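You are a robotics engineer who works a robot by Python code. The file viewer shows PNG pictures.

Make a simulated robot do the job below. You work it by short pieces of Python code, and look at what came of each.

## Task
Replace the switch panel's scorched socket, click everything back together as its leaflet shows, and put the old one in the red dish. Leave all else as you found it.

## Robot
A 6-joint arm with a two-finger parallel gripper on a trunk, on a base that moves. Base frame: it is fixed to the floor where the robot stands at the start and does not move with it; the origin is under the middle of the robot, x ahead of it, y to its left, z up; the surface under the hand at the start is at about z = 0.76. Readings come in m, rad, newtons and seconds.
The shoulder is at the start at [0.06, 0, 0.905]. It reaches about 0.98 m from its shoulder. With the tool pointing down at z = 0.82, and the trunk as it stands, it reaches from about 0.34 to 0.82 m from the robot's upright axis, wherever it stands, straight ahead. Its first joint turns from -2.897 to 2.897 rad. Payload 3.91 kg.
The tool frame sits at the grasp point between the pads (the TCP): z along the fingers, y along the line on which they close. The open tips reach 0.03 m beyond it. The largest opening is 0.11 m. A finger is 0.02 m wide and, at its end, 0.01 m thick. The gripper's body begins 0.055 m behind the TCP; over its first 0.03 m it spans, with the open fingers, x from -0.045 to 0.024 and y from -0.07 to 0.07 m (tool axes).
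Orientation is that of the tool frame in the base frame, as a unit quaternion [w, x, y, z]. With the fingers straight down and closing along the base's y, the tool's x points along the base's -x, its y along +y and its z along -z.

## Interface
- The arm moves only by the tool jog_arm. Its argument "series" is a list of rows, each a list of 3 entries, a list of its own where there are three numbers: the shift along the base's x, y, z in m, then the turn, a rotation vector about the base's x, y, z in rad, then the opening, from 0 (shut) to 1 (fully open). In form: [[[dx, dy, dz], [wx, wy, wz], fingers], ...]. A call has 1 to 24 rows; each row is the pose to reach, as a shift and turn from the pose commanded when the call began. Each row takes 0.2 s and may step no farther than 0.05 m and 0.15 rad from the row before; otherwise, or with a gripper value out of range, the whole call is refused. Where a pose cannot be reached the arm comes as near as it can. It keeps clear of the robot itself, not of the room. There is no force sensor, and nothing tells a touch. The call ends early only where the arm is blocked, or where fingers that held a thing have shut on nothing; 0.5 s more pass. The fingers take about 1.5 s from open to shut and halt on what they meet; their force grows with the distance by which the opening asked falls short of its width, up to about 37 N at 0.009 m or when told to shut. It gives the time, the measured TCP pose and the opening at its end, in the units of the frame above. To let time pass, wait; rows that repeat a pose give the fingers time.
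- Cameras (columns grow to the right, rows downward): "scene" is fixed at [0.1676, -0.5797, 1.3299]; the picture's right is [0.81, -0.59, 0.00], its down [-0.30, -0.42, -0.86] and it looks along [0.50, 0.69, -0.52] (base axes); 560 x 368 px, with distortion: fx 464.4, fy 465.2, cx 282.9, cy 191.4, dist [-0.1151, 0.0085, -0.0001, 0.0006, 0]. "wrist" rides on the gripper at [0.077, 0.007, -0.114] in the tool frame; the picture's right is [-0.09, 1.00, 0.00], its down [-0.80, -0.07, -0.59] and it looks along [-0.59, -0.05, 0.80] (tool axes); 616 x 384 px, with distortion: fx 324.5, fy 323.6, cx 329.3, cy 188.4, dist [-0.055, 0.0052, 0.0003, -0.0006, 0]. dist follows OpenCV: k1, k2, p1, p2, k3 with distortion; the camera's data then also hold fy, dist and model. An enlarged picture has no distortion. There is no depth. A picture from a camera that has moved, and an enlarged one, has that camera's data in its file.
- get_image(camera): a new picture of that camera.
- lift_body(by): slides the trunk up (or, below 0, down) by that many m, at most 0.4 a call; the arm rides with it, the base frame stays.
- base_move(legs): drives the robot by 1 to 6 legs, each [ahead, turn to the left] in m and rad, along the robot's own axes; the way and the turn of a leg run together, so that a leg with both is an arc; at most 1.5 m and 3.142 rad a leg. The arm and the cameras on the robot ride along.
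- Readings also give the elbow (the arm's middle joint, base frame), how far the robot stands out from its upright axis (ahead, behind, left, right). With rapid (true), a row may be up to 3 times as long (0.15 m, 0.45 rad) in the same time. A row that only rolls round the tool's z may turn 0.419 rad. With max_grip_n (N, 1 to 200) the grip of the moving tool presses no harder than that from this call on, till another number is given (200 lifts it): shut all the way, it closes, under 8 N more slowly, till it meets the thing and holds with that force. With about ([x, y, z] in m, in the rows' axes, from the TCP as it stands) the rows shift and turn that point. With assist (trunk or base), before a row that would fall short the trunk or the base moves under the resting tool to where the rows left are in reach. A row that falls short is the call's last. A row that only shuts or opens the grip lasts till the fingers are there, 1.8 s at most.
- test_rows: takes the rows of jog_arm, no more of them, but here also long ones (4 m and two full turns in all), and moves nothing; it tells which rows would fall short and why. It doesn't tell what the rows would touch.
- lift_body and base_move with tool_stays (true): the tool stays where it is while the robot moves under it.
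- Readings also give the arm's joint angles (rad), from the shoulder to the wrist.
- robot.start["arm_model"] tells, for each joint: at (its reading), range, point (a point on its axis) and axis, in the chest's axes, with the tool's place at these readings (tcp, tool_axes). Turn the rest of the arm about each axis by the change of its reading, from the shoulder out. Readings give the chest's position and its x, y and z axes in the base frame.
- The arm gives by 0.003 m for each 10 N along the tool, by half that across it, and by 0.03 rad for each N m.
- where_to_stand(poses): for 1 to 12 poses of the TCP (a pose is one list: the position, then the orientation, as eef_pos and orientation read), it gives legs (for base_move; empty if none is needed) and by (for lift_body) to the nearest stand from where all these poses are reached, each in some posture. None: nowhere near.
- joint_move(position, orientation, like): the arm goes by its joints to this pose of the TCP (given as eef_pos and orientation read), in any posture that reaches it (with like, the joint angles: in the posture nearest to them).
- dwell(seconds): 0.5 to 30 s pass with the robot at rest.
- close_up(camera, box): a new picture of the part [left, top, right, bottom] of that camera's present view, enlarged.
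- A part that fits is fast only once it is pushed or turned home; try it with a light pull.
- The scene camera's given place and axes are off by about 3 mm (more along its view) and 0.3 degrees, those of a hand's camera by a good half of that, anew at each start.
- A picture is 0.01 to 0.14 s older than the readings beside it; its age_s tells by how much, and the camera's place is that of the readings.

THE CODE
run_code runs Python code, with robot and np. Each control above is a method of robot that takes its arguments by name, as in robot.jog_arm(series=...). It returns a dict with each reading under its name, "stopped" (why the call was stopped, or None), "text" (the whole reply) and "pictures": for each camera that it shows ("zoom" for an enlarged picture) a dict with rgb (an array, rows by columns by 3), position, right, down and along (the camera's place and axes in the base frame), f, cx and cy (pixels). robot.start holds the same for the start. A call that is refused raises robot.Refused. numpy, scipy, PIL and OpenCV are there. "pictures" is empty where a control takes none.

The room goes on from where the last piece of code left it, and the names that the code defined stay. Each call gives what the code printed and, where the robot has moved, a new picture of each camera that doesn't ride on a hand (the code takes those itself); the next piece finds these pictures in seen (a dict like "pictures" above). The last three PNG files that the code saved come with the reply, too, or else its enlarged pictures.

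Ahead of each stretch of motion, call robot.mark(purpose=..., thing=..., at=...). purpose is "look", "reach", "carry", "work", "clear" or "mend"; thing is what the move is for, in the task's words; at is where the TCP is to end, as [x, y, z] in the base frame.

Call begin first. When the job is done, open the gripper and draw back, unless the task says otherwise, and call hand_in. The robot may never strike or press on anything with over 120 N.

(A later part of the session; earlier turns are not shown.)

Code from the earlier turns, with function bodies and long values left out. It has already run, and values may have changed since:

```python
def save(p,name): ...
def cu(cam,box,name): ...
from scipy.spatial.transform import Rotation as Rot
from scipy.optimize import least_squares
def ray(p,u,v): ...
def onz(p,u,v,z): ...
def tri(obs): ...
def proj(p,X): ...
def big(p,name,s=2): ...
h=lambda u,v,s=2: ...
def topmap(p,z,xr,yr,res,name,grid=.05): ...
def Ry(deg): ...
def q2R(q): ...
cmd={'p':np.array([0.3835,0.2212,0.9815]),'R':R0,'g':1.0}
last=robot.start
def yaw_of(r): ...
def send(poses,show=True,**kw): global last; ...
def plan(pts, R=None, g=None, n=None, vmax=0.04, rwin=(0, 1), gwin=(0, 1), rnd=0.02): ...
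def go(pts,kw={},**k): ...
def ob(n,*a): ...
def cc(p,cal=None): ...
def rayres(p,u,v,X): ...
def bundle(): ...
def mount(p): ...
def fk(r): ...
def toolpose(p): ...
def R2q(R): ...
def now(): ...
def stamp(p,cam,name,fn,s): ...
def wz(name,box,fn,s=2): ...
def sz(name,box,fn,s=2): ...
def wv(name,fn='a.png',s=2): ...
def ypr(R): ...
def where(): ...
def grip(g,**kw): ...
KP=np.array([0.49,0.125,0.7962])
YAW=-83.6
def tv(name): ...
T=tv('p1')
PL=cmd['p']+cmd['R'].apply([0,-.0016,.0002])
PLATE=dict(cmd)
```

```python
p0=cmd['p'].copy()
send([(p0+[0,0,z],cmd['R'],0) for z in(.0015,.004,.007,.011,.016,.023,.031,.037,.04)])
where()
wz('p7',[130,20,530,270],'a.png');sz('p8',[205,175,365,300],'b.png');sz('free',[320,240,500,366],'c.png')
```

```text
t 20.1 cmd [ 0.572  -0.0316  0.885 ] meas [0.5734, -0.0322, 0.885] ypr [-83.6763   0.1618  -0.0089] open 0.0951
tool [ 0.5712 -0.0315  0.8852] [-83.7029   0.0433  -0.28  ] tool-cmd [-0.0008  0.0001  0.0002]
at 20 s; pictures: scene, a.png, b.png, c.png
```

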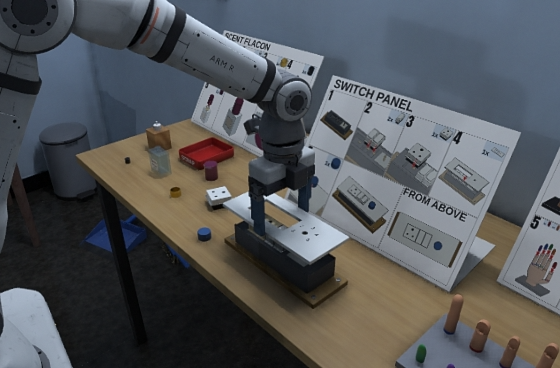

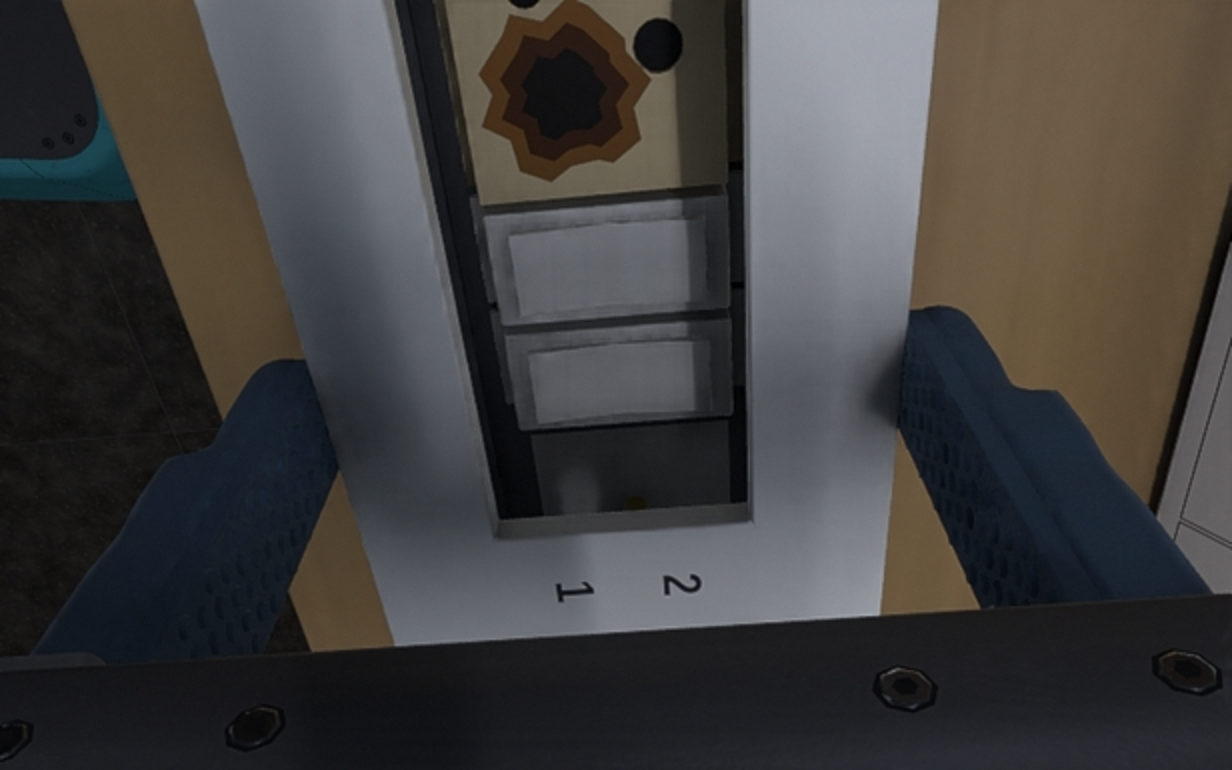

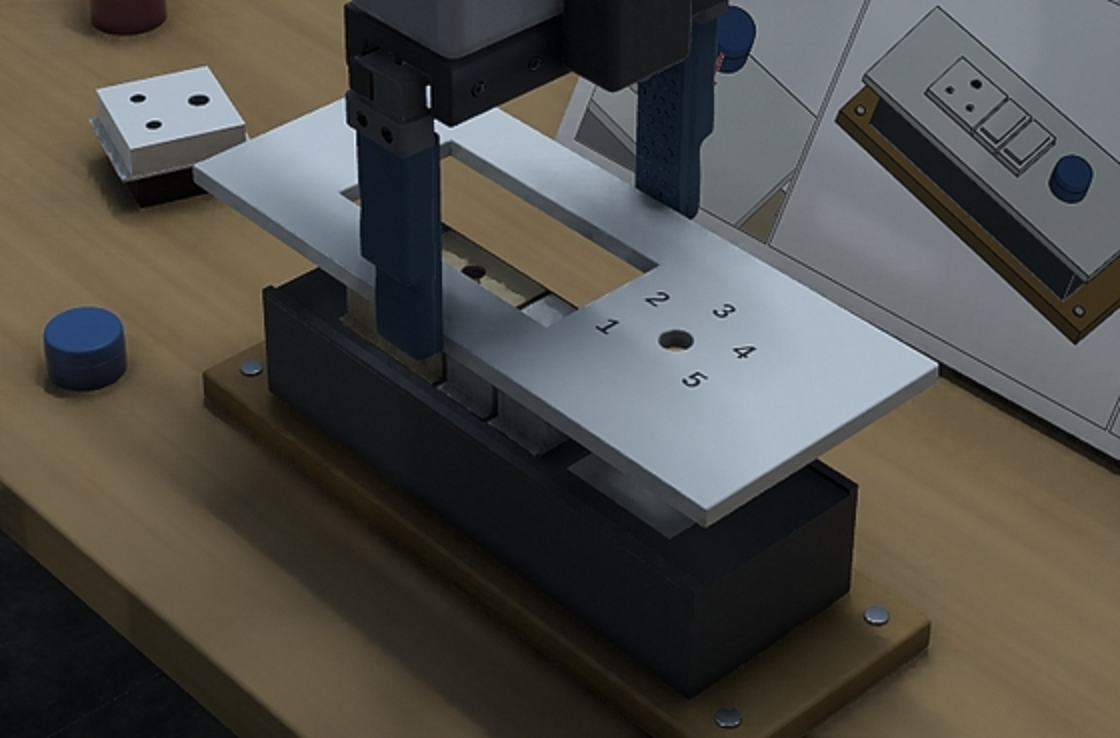

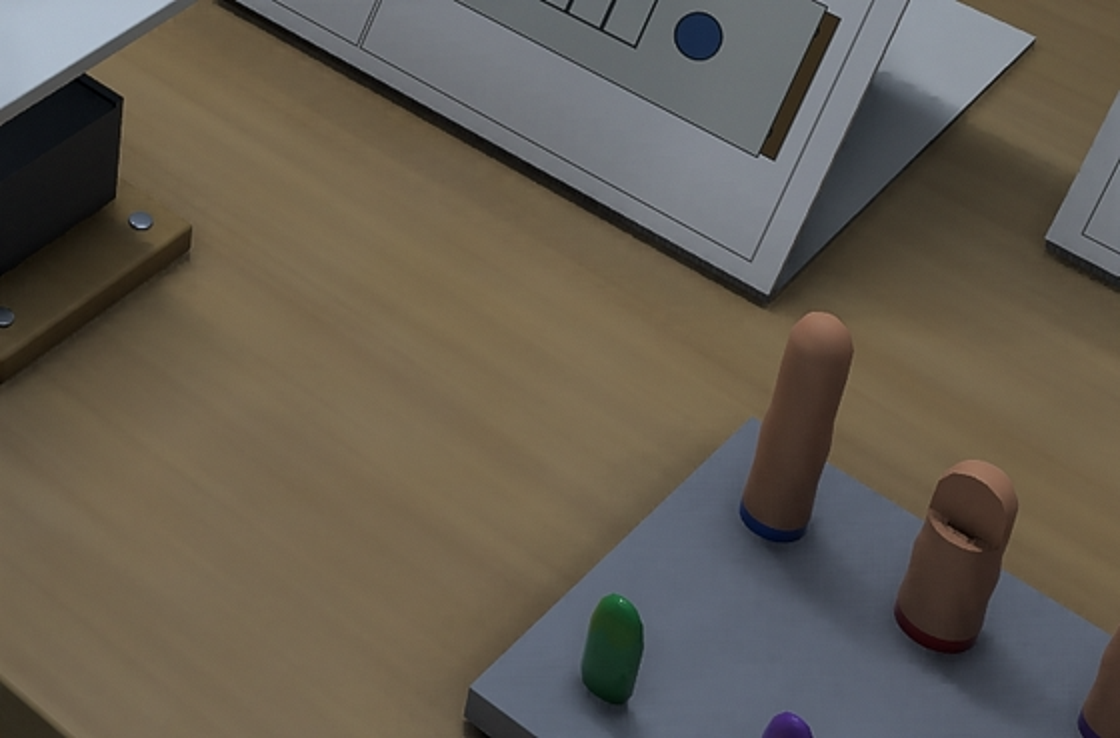

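```python
F=cc('free')
for n,a,z in[('board far corner',(190,251),.76),('board edge',(0,381),.76),('tray near bottom',(465,718),.76),('tray near top',(470,686),.77),('tray far top',(753,418),.77),('leaf',(768,304),.76),('leaf2',(222,4),.76),('table edge',(0,675),.76),('table edge',(70,736),.76),('finger base',(775,518),.77),('green',(608,685),.77)]:
    print(n,onz(F,*h(*a),z))
for z in(.82,.83,.84):print(onz(F,*h(822,325),z))
print(onz(F,*h(1035,38),.76))
PP=np.array([0.612,-0.237,0.7912])
pl=plan([[PP[0]-.004,PP[1],0.89],PP],R=Ry(YAW+90),rwin=(0,.62),n=24,rnd=.025)
st=[np.linalg.norm((b[1]*a[1].inv()).as_rotvec()) for a,b in zip(pl,pl[1:])];print(max(st))
```

```text
board far corner [ 0.6291 -0.153   0.76  ]
board edge [ 0.5434 -0.161   0.76  ]
tray near bottom [ 0.5656 -0.3263  0.76  ]
tray near top [ 0.5672 -0.3249  0.77  ]
tray far top [ 0.7059 -0.3099  0.77  ]
leaf [ 0.7595 -0.2778  0.76  ]
leaf2 [ 0.7284 -0.0638  0.76  ]
table edge [ 0.4754 -0.2438  0.76  ]
table edge [ 0.478  -0.2693  0.76  ]
finger base [ 0.6794 -0.337   0.77  ]
green [ 0.5967 -0.346   0.77  ]
[ 0.7027 -0.3239  0.82  ]
[ 0.6923 -0.329   0.83  ]
[ 0.6818 -0.3341  0.84  ]
[ 0.9508 -0.2505  0.76  ]
0.15809771944014864
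at 20 s; pictures: none, as the robot has not moved
```

```python
def ss(t):t=np.clip(t,0,1);return 3*t*t-2*t**3
def tz(t,a=.3):
    t=np.clip(t,0,1);v=1/(1-a)
    return v*t*t/(2*a) if t<a else (1-v*(1-t)**2/(2*a) if t>1-a else v*(t-a/2))
def arc(p1,ztop,n,up,xy,down,R=None,g=None,rot=None,gw=None):
    p0=cmd['p'];p1=np.array(p1,float);R=cmd['R'] if R is None else R;g=cmd['g'] if g is None else g
    rv=(R*cmd['R'].inv()).as_rotvec();rot=rot or xy;gw=gw or xy;out=[]
    w=lambda i,a:(i-a[0])/(a[1]-a[0])
    for i in range(1,n+1):
        p=p0+(p1-p0)*tz(w(i,xy));p[2]=p0[2]+(ztop-p0[2])*ss(w(i,up))+(p1[2]-ztop)*ss(w(i,down))
        out.append((p,Rot.from_rotvec(rv*tz(w(i,rot)))*cmd['R'],cmd['g']+(g-cmd['g'])*np.clip(w(i,gw),0,1)))
    return out
PP=np.array([0.611,-0.237,0.7912])
robot.mark(purpose='carry',thing='cover plate, to the free table right of the panel',at=PP.tolist())
send(arc(PP,.90,22,(0,5),(0,16),(13,22),R=Ry(YAW+90)))
where()
wz('p9',[130,20,530,270],'a.png');sz('p10',[290,240,480,366],'b.png')
```

```text
t 25.0 cmd [ 0.611  -0.237   0.7912] meas [0.6099, -0.2382, 0.7916] ypr [ 6.3088 -0.1145  0.0063] open 0.0951
tool [ 0.6091 -0.2379  0.7926] [6.3952 0.0266 0.0694] tool-cmd [-0.0019 -0.0009  0.0014]
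at 25 s; pictures: scene, a.png, b.png
```

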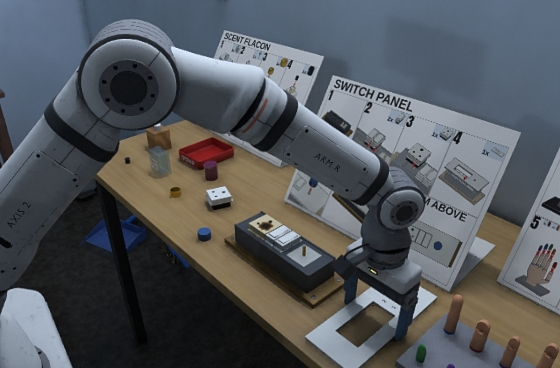

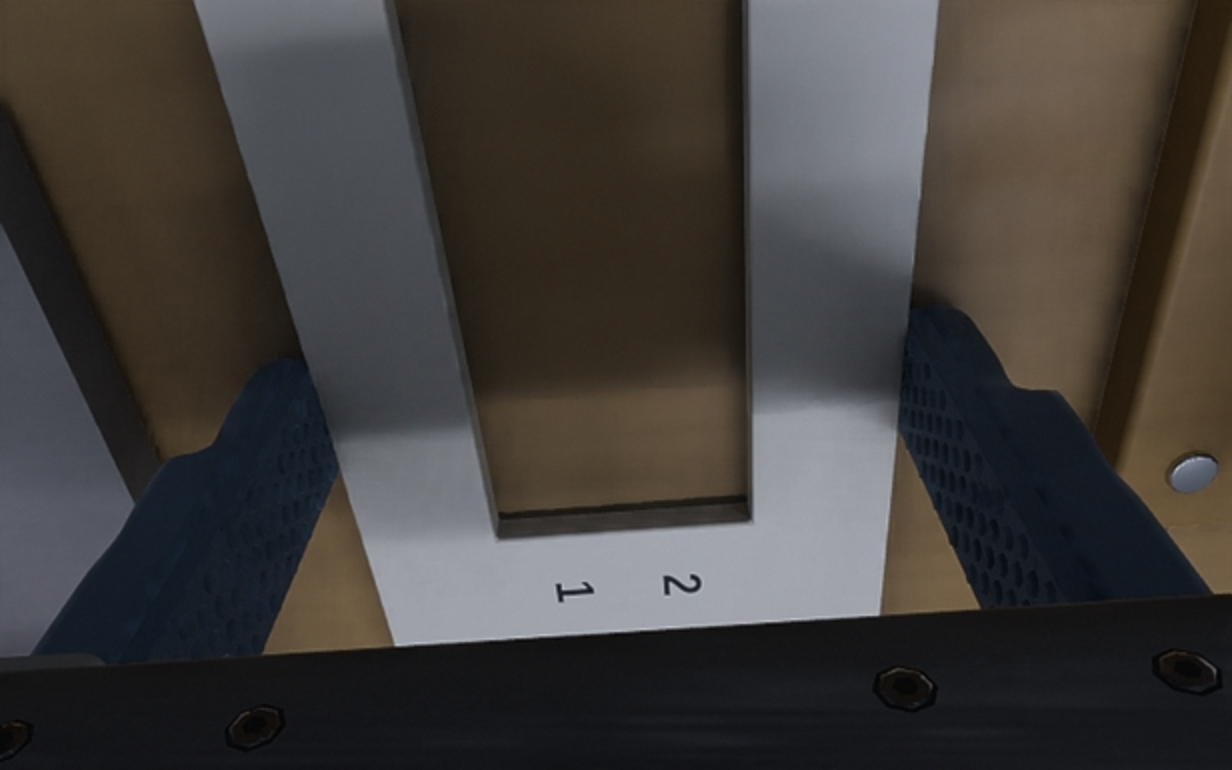

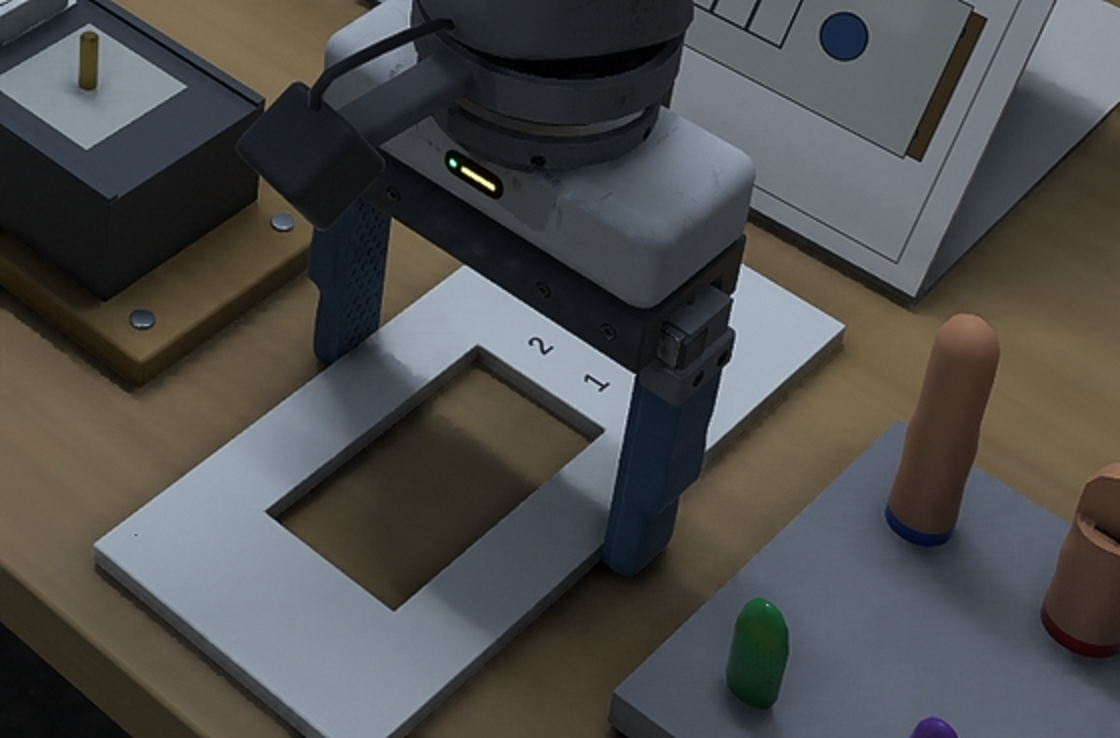

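```python
PP=cmd['p']+[0,0,-.001]
robot.mark(purpose='clear',thing='cover plate',at=PP.tolist())
send([(PP,cmd['R'],0),(PP,cmd['R'],1)])
where()
wz('p11',[130,20,530,270],'a.png');sz('o1',[228,200,308,253],'b.png');sz('o2',[165,130,245,183],'c.png')
```

```text
t 25.8 cmd [ 0.611  -0.237   0.7902] meas [0.6102, -0.2385, 0.791] ypr [ 6.3088  0.     -0.    ] open 0.1096
tool [ 0.6096 -0.2372  0.7905] [ 6.3305  0.0095 -0.0864] tool-cmd [-0.0014 -0.0002  0.0003]
at 26 s; pictures: scene, a.png, b.png, c.png
```

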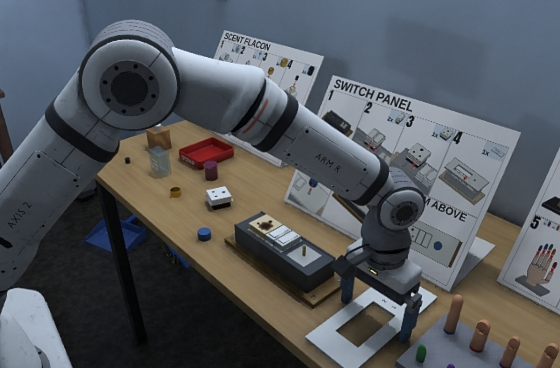

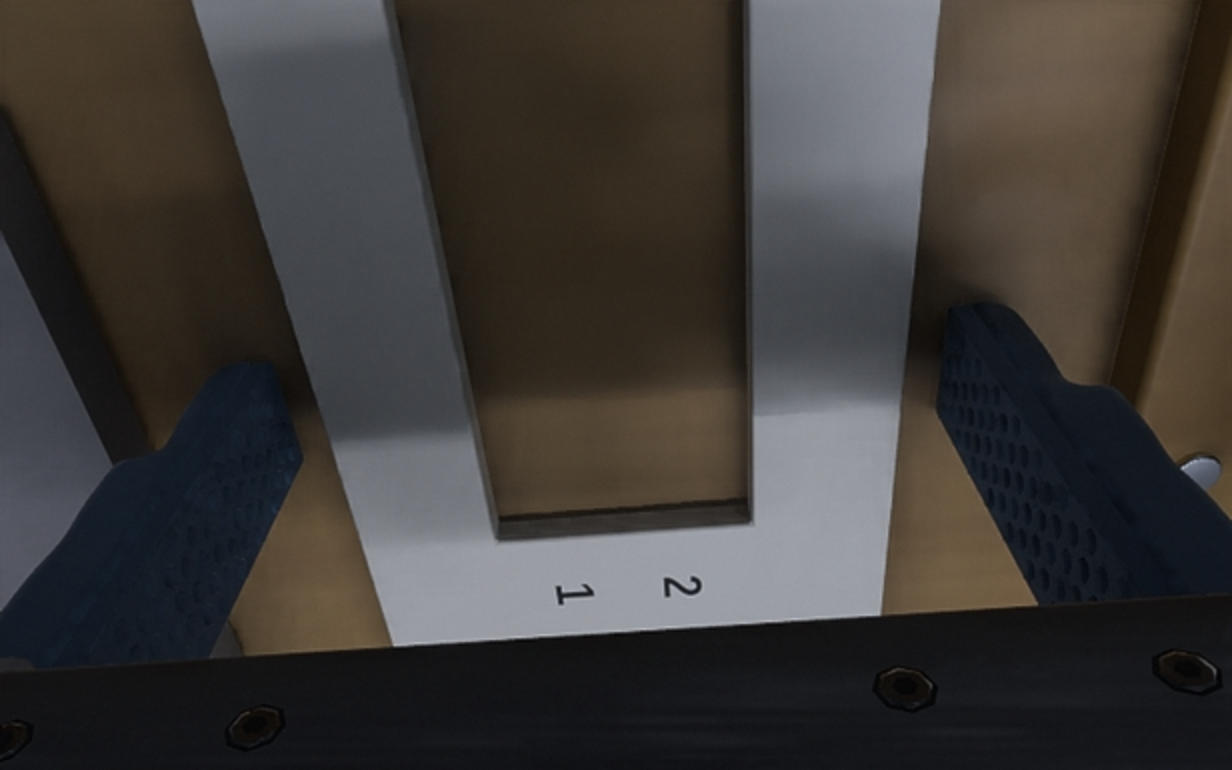

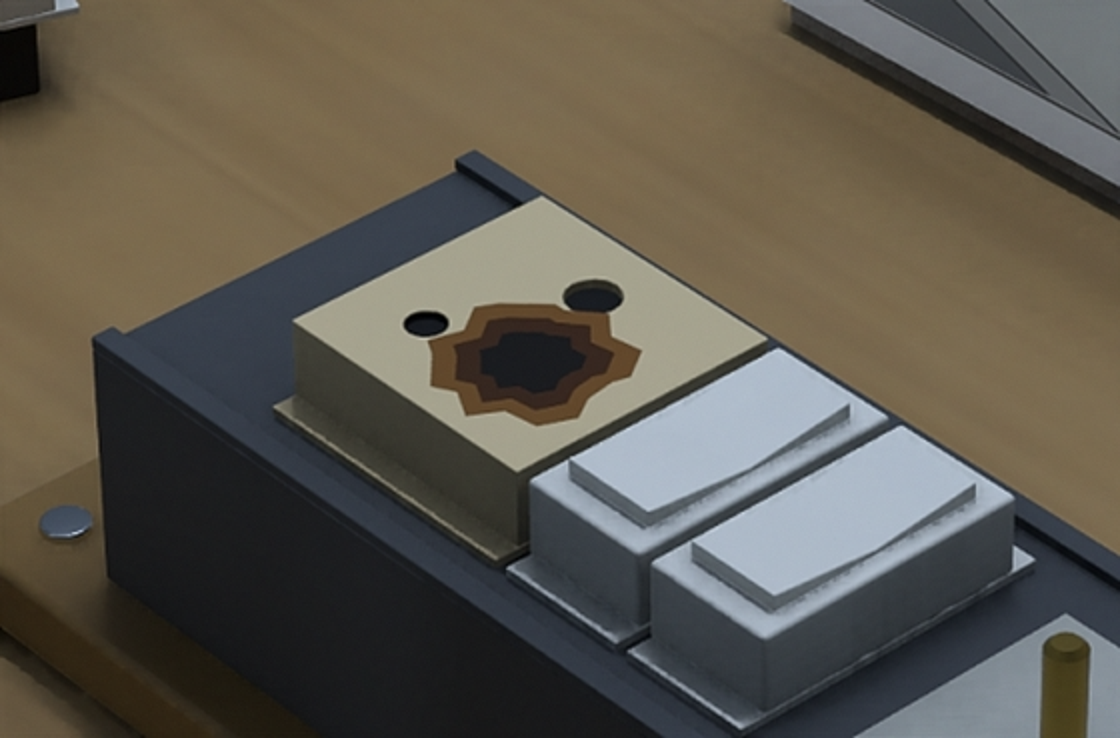

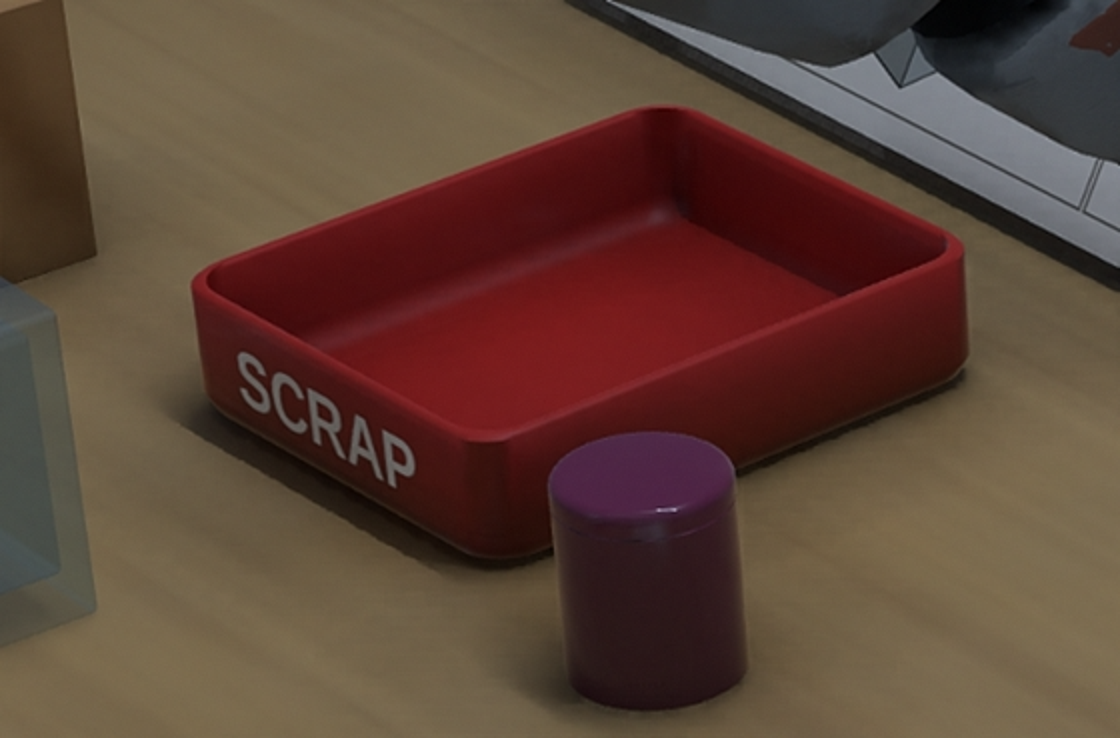

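```python
O=cc('o1')
for z in(.824,.825):
    C=np.array([onz(O,*h(*a),z) for a in[(293,321),(541,196),(768,341),(517,472)]]);print(C,C.mean(0),np.linalg.norm(C-np.roll(C,1,0),axis=1))
def height(p,uv,xy):
    o,d=ray(p,*uv);t=(np.array(xy[:2])-o[:2])@d[:2]/(d[:2]@d[:2]);return o+t*d
print('flange',height(O,h(296,398),C[0]))
T=tv('p4');E=np.array([onz(T,*h(*a),.0206) for a in[(448,301),(746,275)]]);print(E)
c=E.mean(0)+[.0225,0,0];print(PLATE['p']+PLATE['R'].apply(c))
D=cc('o2')
b=onz(D,*h(490,561),.76);print(b,height(D,h(485,440),b))
for z in(.785,.79):
    C=np.array([onz(D,*h(*a),z) for a in[(180,282),(668,95),(978,243),(485,452)]]);print(C,C.mean(0),np.linalg.norm(C-np.roll(C,1,0),axis=1))
b=onz(D,*h(655,668),.76);print('cap',b,height(D,h(642,475),b))
print('leaf',onz(D,*h(570,5),.76),onz(D,*h(1119,292),.76))
```

```text
[[ 0.5429  0.0348  0.824 ]
 [ 0.5875  0.04    0.824 ]
 [ 0.5925 -0.0071  0.824 ]
 [ 0.5482 -0.0117  0.824 ]] [0.5678 0.014  0.824 ] [0.0467 0.0449 0.0473 0.0446]
[[ 0.5422  0.0336  0.825 ]
 [ 0.5867  0.0387  0.825 ]
 [ 0.5917 -0.0082  0.825 ]
 [ 0.5474 -0.0128  0.825 ]] [0.567  0.0128 0.825 ] [0.0466 0.0448 0.0472 0.0445]
flange [0.5422 0.0336 0.8121]
[[ 0.0221 -0.0222  0.0206]
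 [ 0.0221  0.0222  0.0206]]
[0.567  0.0127 0.8244]
[0.6147 0.3856 0.76  ] [0.616  0.385  0.7852]
[[0.5992 0.4786 0.785 ]
 [0.7171 0.4997 0.785 ]
 [0.7324 0.4033 0.785 ]
 [0.6139 0.3811 0.785 ]] [0.6656 0.4407 0.785 ] [0.0987 0.1198 0.0976 0.1206]
[[0.5952 0.4689 0.79  ]
 [0.7121 0.4898 0.79  ]
 [0.7273 0.3943 0.79  ]
 [0.6098 0.3722 0.79  ]] [0.6611 0.4313 0.79  ] [0.0978 0.1187 0.0968 0.1195]
cap [0.62  0.332 0.76 ] [0.6207 0.3317 0.7993]
leaf [0.7477 0.6037 0.76  ] [0.7695 0.4125 0.76  ]
at 26 s; pictures: none, as the robot has not moved
```

```python
SO=np.array([0.567,0.0137,0.8462])
robot.mark(purpose='reach',thing='scorched socket',at=SO.tolist())
send(arc(SO,.895,23,(0,6),(3,18),(16,23),R=Ry(YAW),rot=(2,18),g=.55,gw=(6,15)))
where()
wz('o3',[210,60,450,210],'a.png');sz('o4',[228,200,308,253],'b.png')
```

```text
t 30.7 cmd [0.567  0.0137 0.8462] meas [0.5673, 0.0133, 0.8453] ypr [-83.3527  -0.1618   0.0094] open 0.0602
tool [0.5673 0.0139 0.8446] [-83.3541  -0.0658   0.0094] tool-cmd [ 0.0003  0.0002 -0.0016]
at 31 s; pictures: scene, a.png, b.png
```

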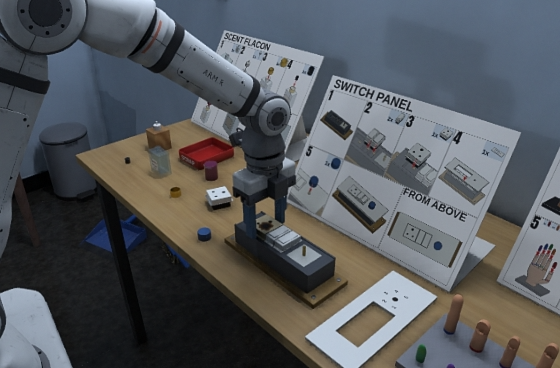

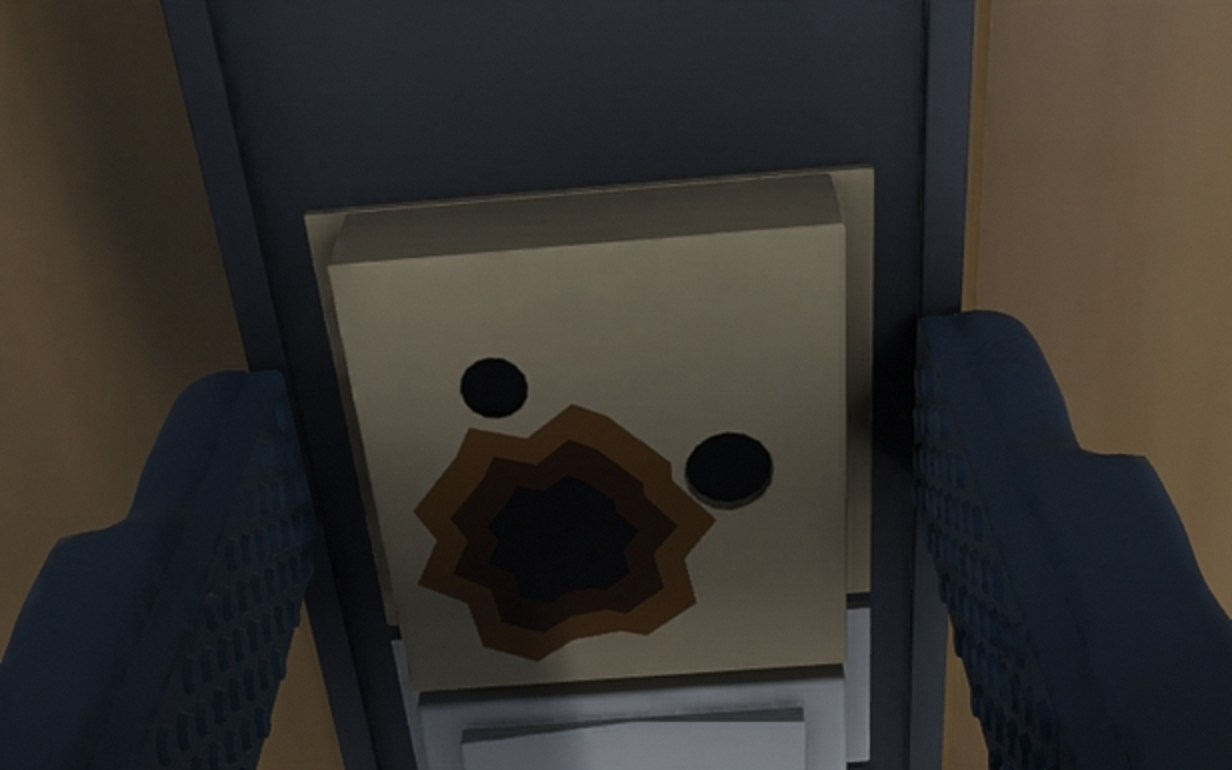

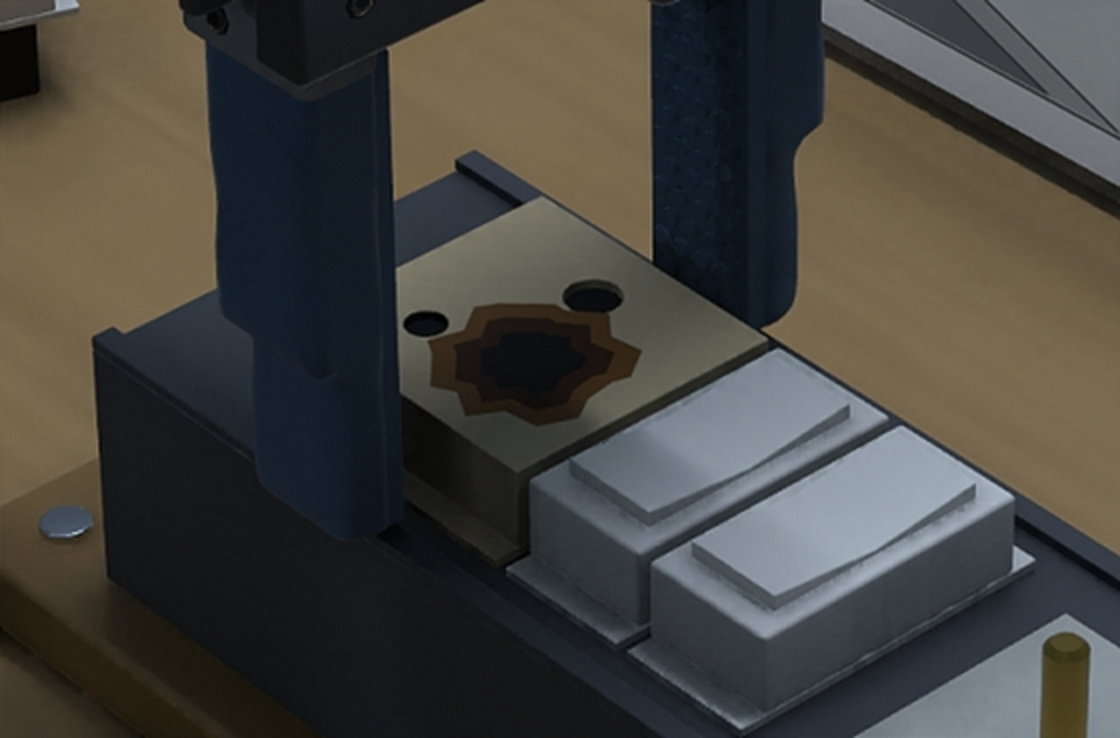

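```python
def fitrect(T,uvs,model,z0):
    # pose (x,y,z,yaw) in the tool frame of points given in a part's own frame
    def f(x):
        X=Rot.from_euler('z',x[3]).apply(model)+x[:3]
        return (proj(T,X)-np.array([h(*a) for a in uvs])).ravel()
    s=least_squares(f,[0,0,z0,0],x_scale=.001);return s.x[:3],np.degrees(s.x[3]),np.abs(s.fun).max()
SM=np.array([[.0233,-.0223,0],[.0233,.0223,0],[-.0233,.0223,0],[-.0233,-.0223,0]])
print(fitrect(tv('o3'),[(329,265),(844,224),(843,662),(415,692)],SM,.021))
robot.mark(purpose='work',thing='scorched socket: grip it and pull it out',at=(SO+[0,0,.05]).tolist())
grip(0);where()
wz('o5',[210,60,450,210],'a.png');sz('o6',[228,200,308,253],None);wv('o5f',None)
p0=cmd['p'].copy()
send([(p0+[0,0,z],cmd['R'],0) for z in(.0015,.004,.007,.011,.016,.023,.031,.039,.045,.048)])
where()
wz('o7',[210,20,450,210],'b.png');sz('o8',[228,190,308,253],'c.png');wv('o7f',None)
```

```text
(array([0.0009, 0.0002, 0.0197]), np.float64(0.3868678532471644), np.float64(0.9707638581218134))
t 31.9 cmd [0.567  0.0137 0.8462] meas [0.5675, 0.0138, 0.8451] ypr [-83.3527  -0.1618   0.0094] open 0.0439
tool [0.5675 0.0144 0.8444] [-83.3705  -0.0436   0.09  ] tool-cmd [ 0.0005  0.0007 -0.0018]
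t 34.2 cmd [0.567  0.0137 0.8942] meas [0.5675, 0.0142, 0.8935] ypr [-83.3529  -0.2473  -0.0668] open 0.0439
tool [0.5665 0.0131 0.8954] [-83.2925  -0.0455   0.0745] tool-cmd [-0.0005 -0.0006  0.0012]
at 34 s; pictures: scene, a.png, b.png, c.png
```

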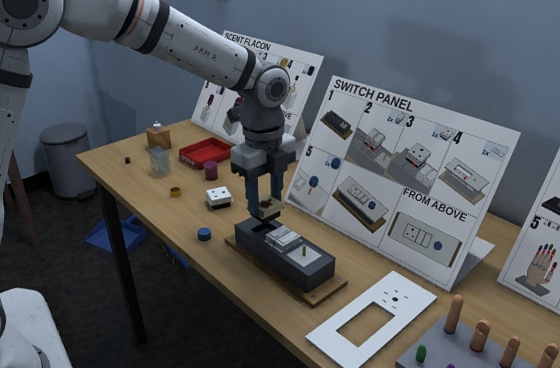

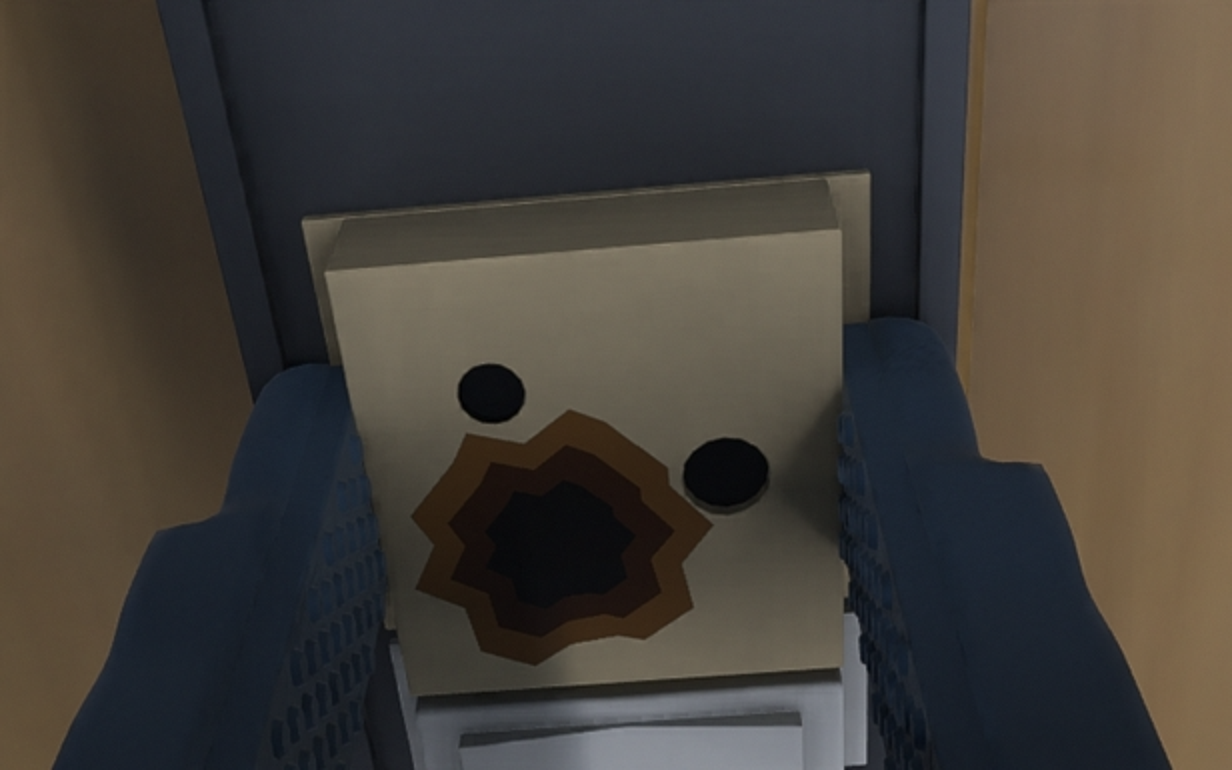

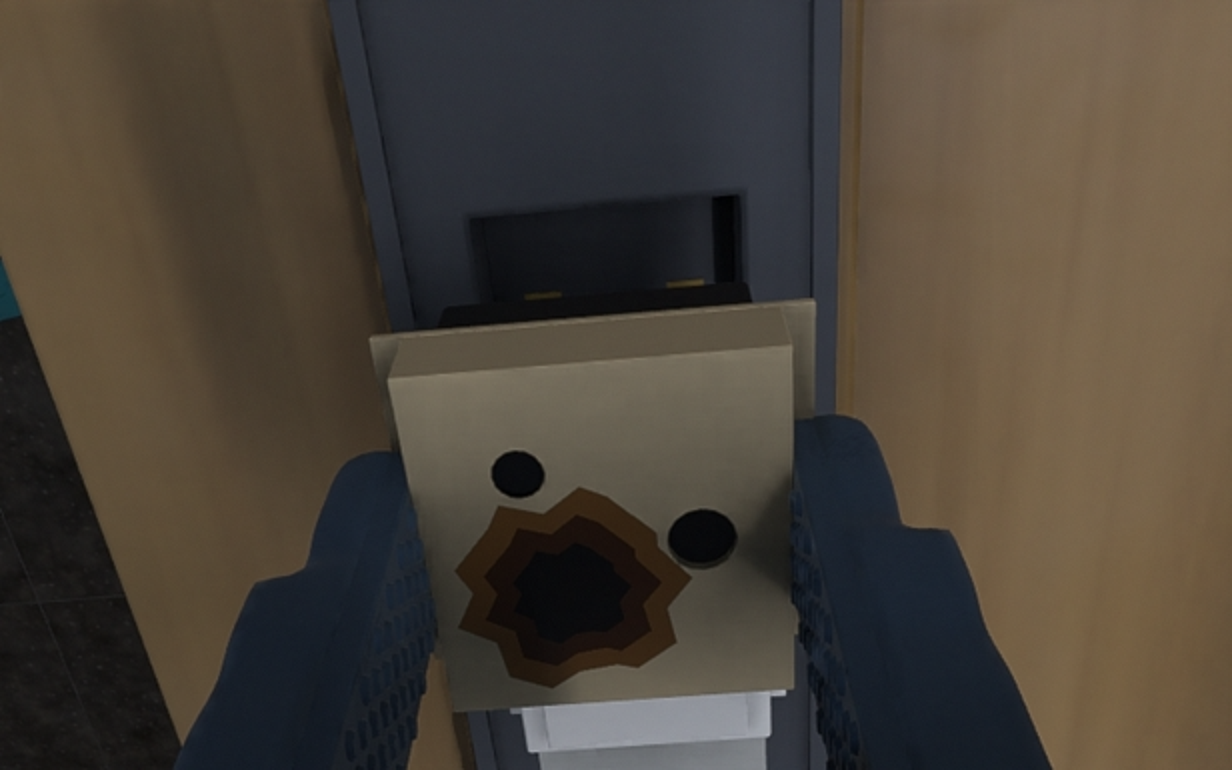

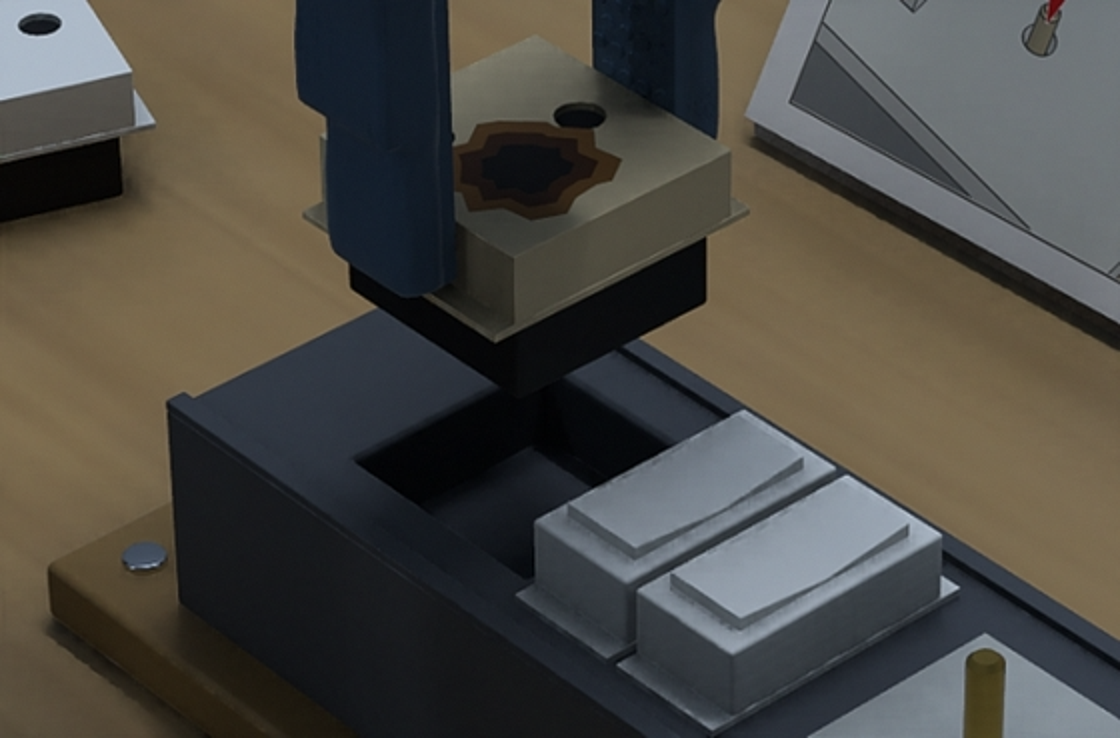

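```python
def rows_of(poses):return [[list(map(float,p-cmd['p'])),list(map(float,(R*cmd['R'].inv()).as_rotvec())),float(g)] for p,R,g in poses]
DS=np.array([0.662,0.434,0.8135])
pl=arc(DS,.90,21,(0,4),(0,16),(14,21),R=Ry(-80.5))
r=robot.test_rows(series=rows_of(pl));print(r['text'])
```

```text
every row is in reach
at 34 s; pictures: scene
```

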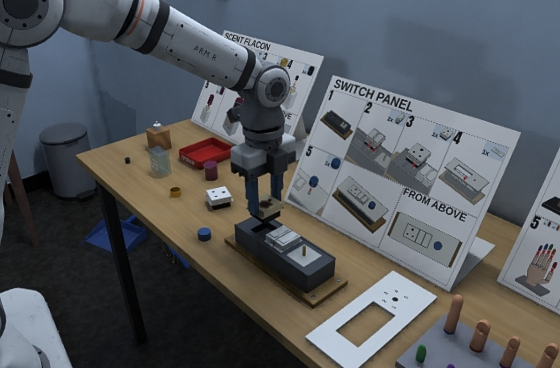

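```python
robot.mark(purpose='carry',thing='scorched socket, to the red dish',at=DS.tolist())
send(pl);where();print(last['chest position'])
wz('d1',[130,20,530,270],'a.png');sz('d2',[165,125,245,178],'b.png');sz('n0',[190,178,250,218],'c.png')
```

```text
t 38.8 cmd [0.662  0.434  0.8135] meas [0.6623, 0.4327, 0.8147] ypr [-80.4323   0.1614  -0.0135] open 0.0439
tool [0.6602 0.4325 0.8159] [-80.4383  -0.0244  -0.2055] tool-cmd [-0.0018 -0.0015  0.0024]
[0.0004, 0.0004, 0.9053]
at 39 s; pictures: scene, a.png, b.png, c.png
```

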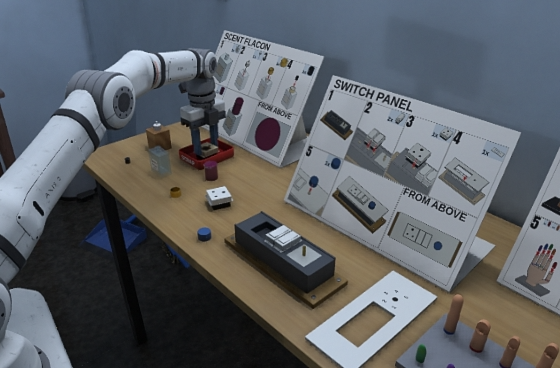

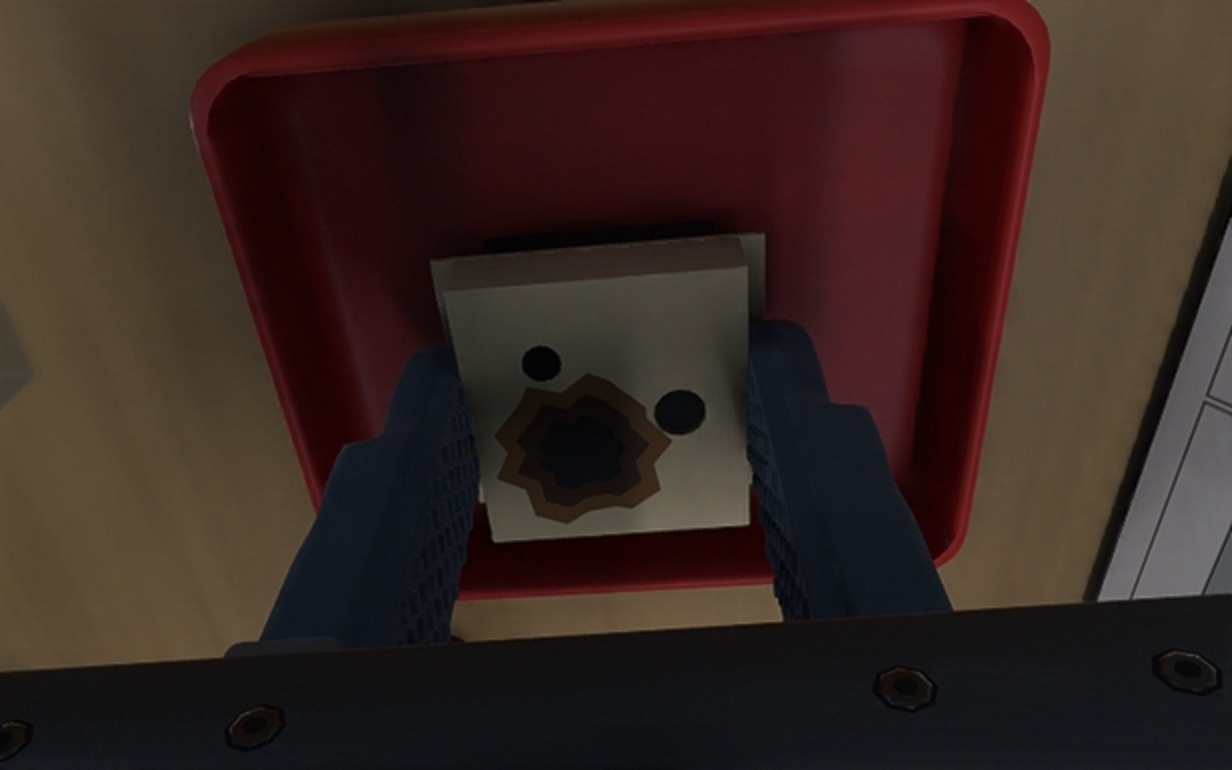

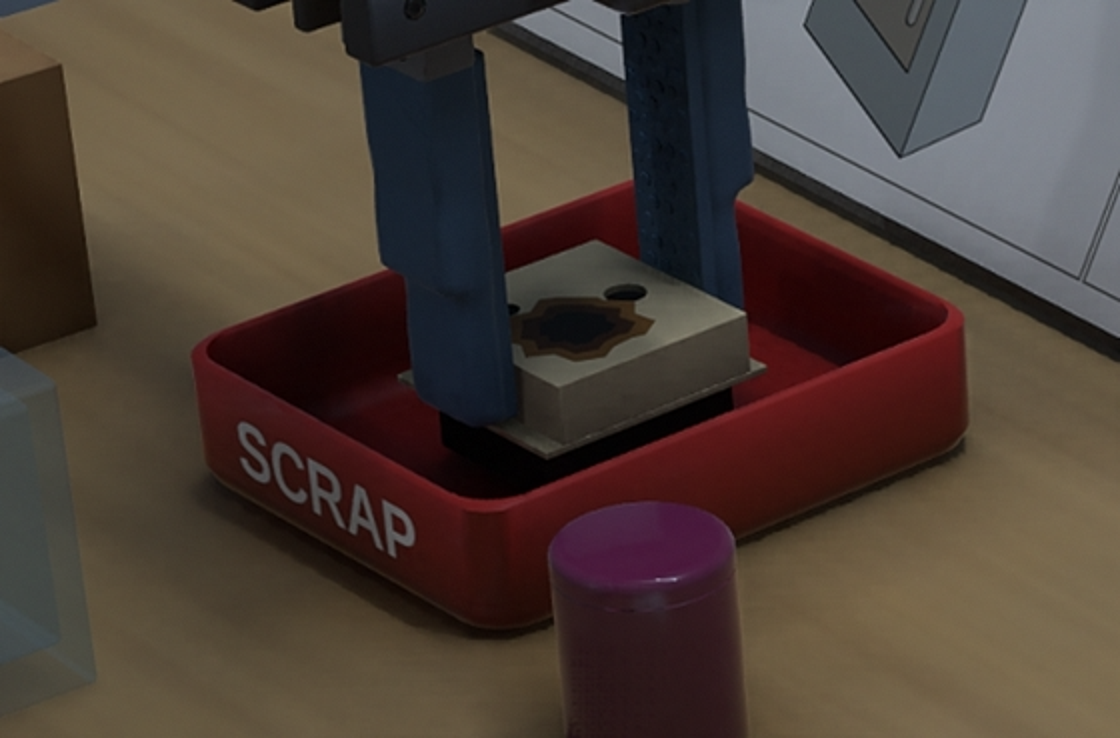

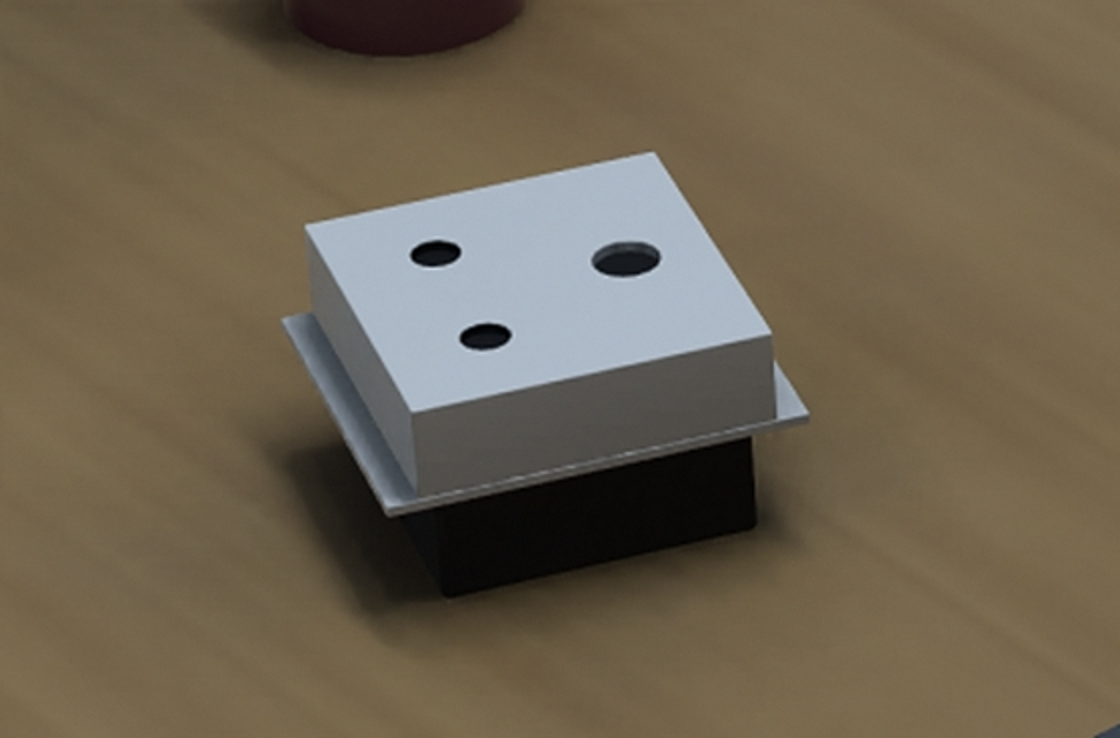

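```python
DS=cmd['p']+[0,0,-.0025]
robot.mark(purpose='clear',thing='scorched socket in the red dish',at=DS.tolist())
send([(DS,cmd['R'],0),(DS,cmd['R'],.58)])
wz('d3',[130,20,530,270],'a.png');sz('d4',[165,125,245,178],'b.png')
N=cc('n0')
for z in(.7875,.7885,.7895):
    C=np.array([onz(N,*h(*a),z) for a in[(305,225),(655,152),(771,334),(412,412)]]);e=(C[1]-C[0])+(C[2]-C[3]);f=(C[0]-C[3])+(C[1]-C[2])
    print(C.mean(0),np.linalg.norm(C-np.roll(C,1,0),axis=1),np.degrees(np.arctan2(e[1],e[0])),np.degrees(np.arctan2(f[1],f[0]))-90)
REF=fitrect(tv('o5'),[(326,270),(840,229),(839,667),(412,696)],SM,.021);print(REF)
```

```text
t 39.7 cmd [0.662 0.434 0.811] meas [0.6628, 0.4324, 0.8122] ypr [-80.4323   0.1614  -0.0135] open 0.0639
[0.578  0.2176 0.7875] [0.0468 0.0449 0.0468 0.0446] -12.8140621262479 -12.721147774284958
[0.5772 0.2161 0.7885] [0.0468 0.0448 0.0468 0.0445] -12.814062126247851 -12.721147774284944
[0.5765 0.2146 0.7895] [0.0467 0.0447 0.0467 0.0445] -12.8140621262479 -12.721147774284958
(array([ 0.0006, -0.0002,  0.0195]), np.float64(0.44298135827456087), np.float64(1.1631486669291462))
at 40 s; pictures: scene, a.png, b.png
```

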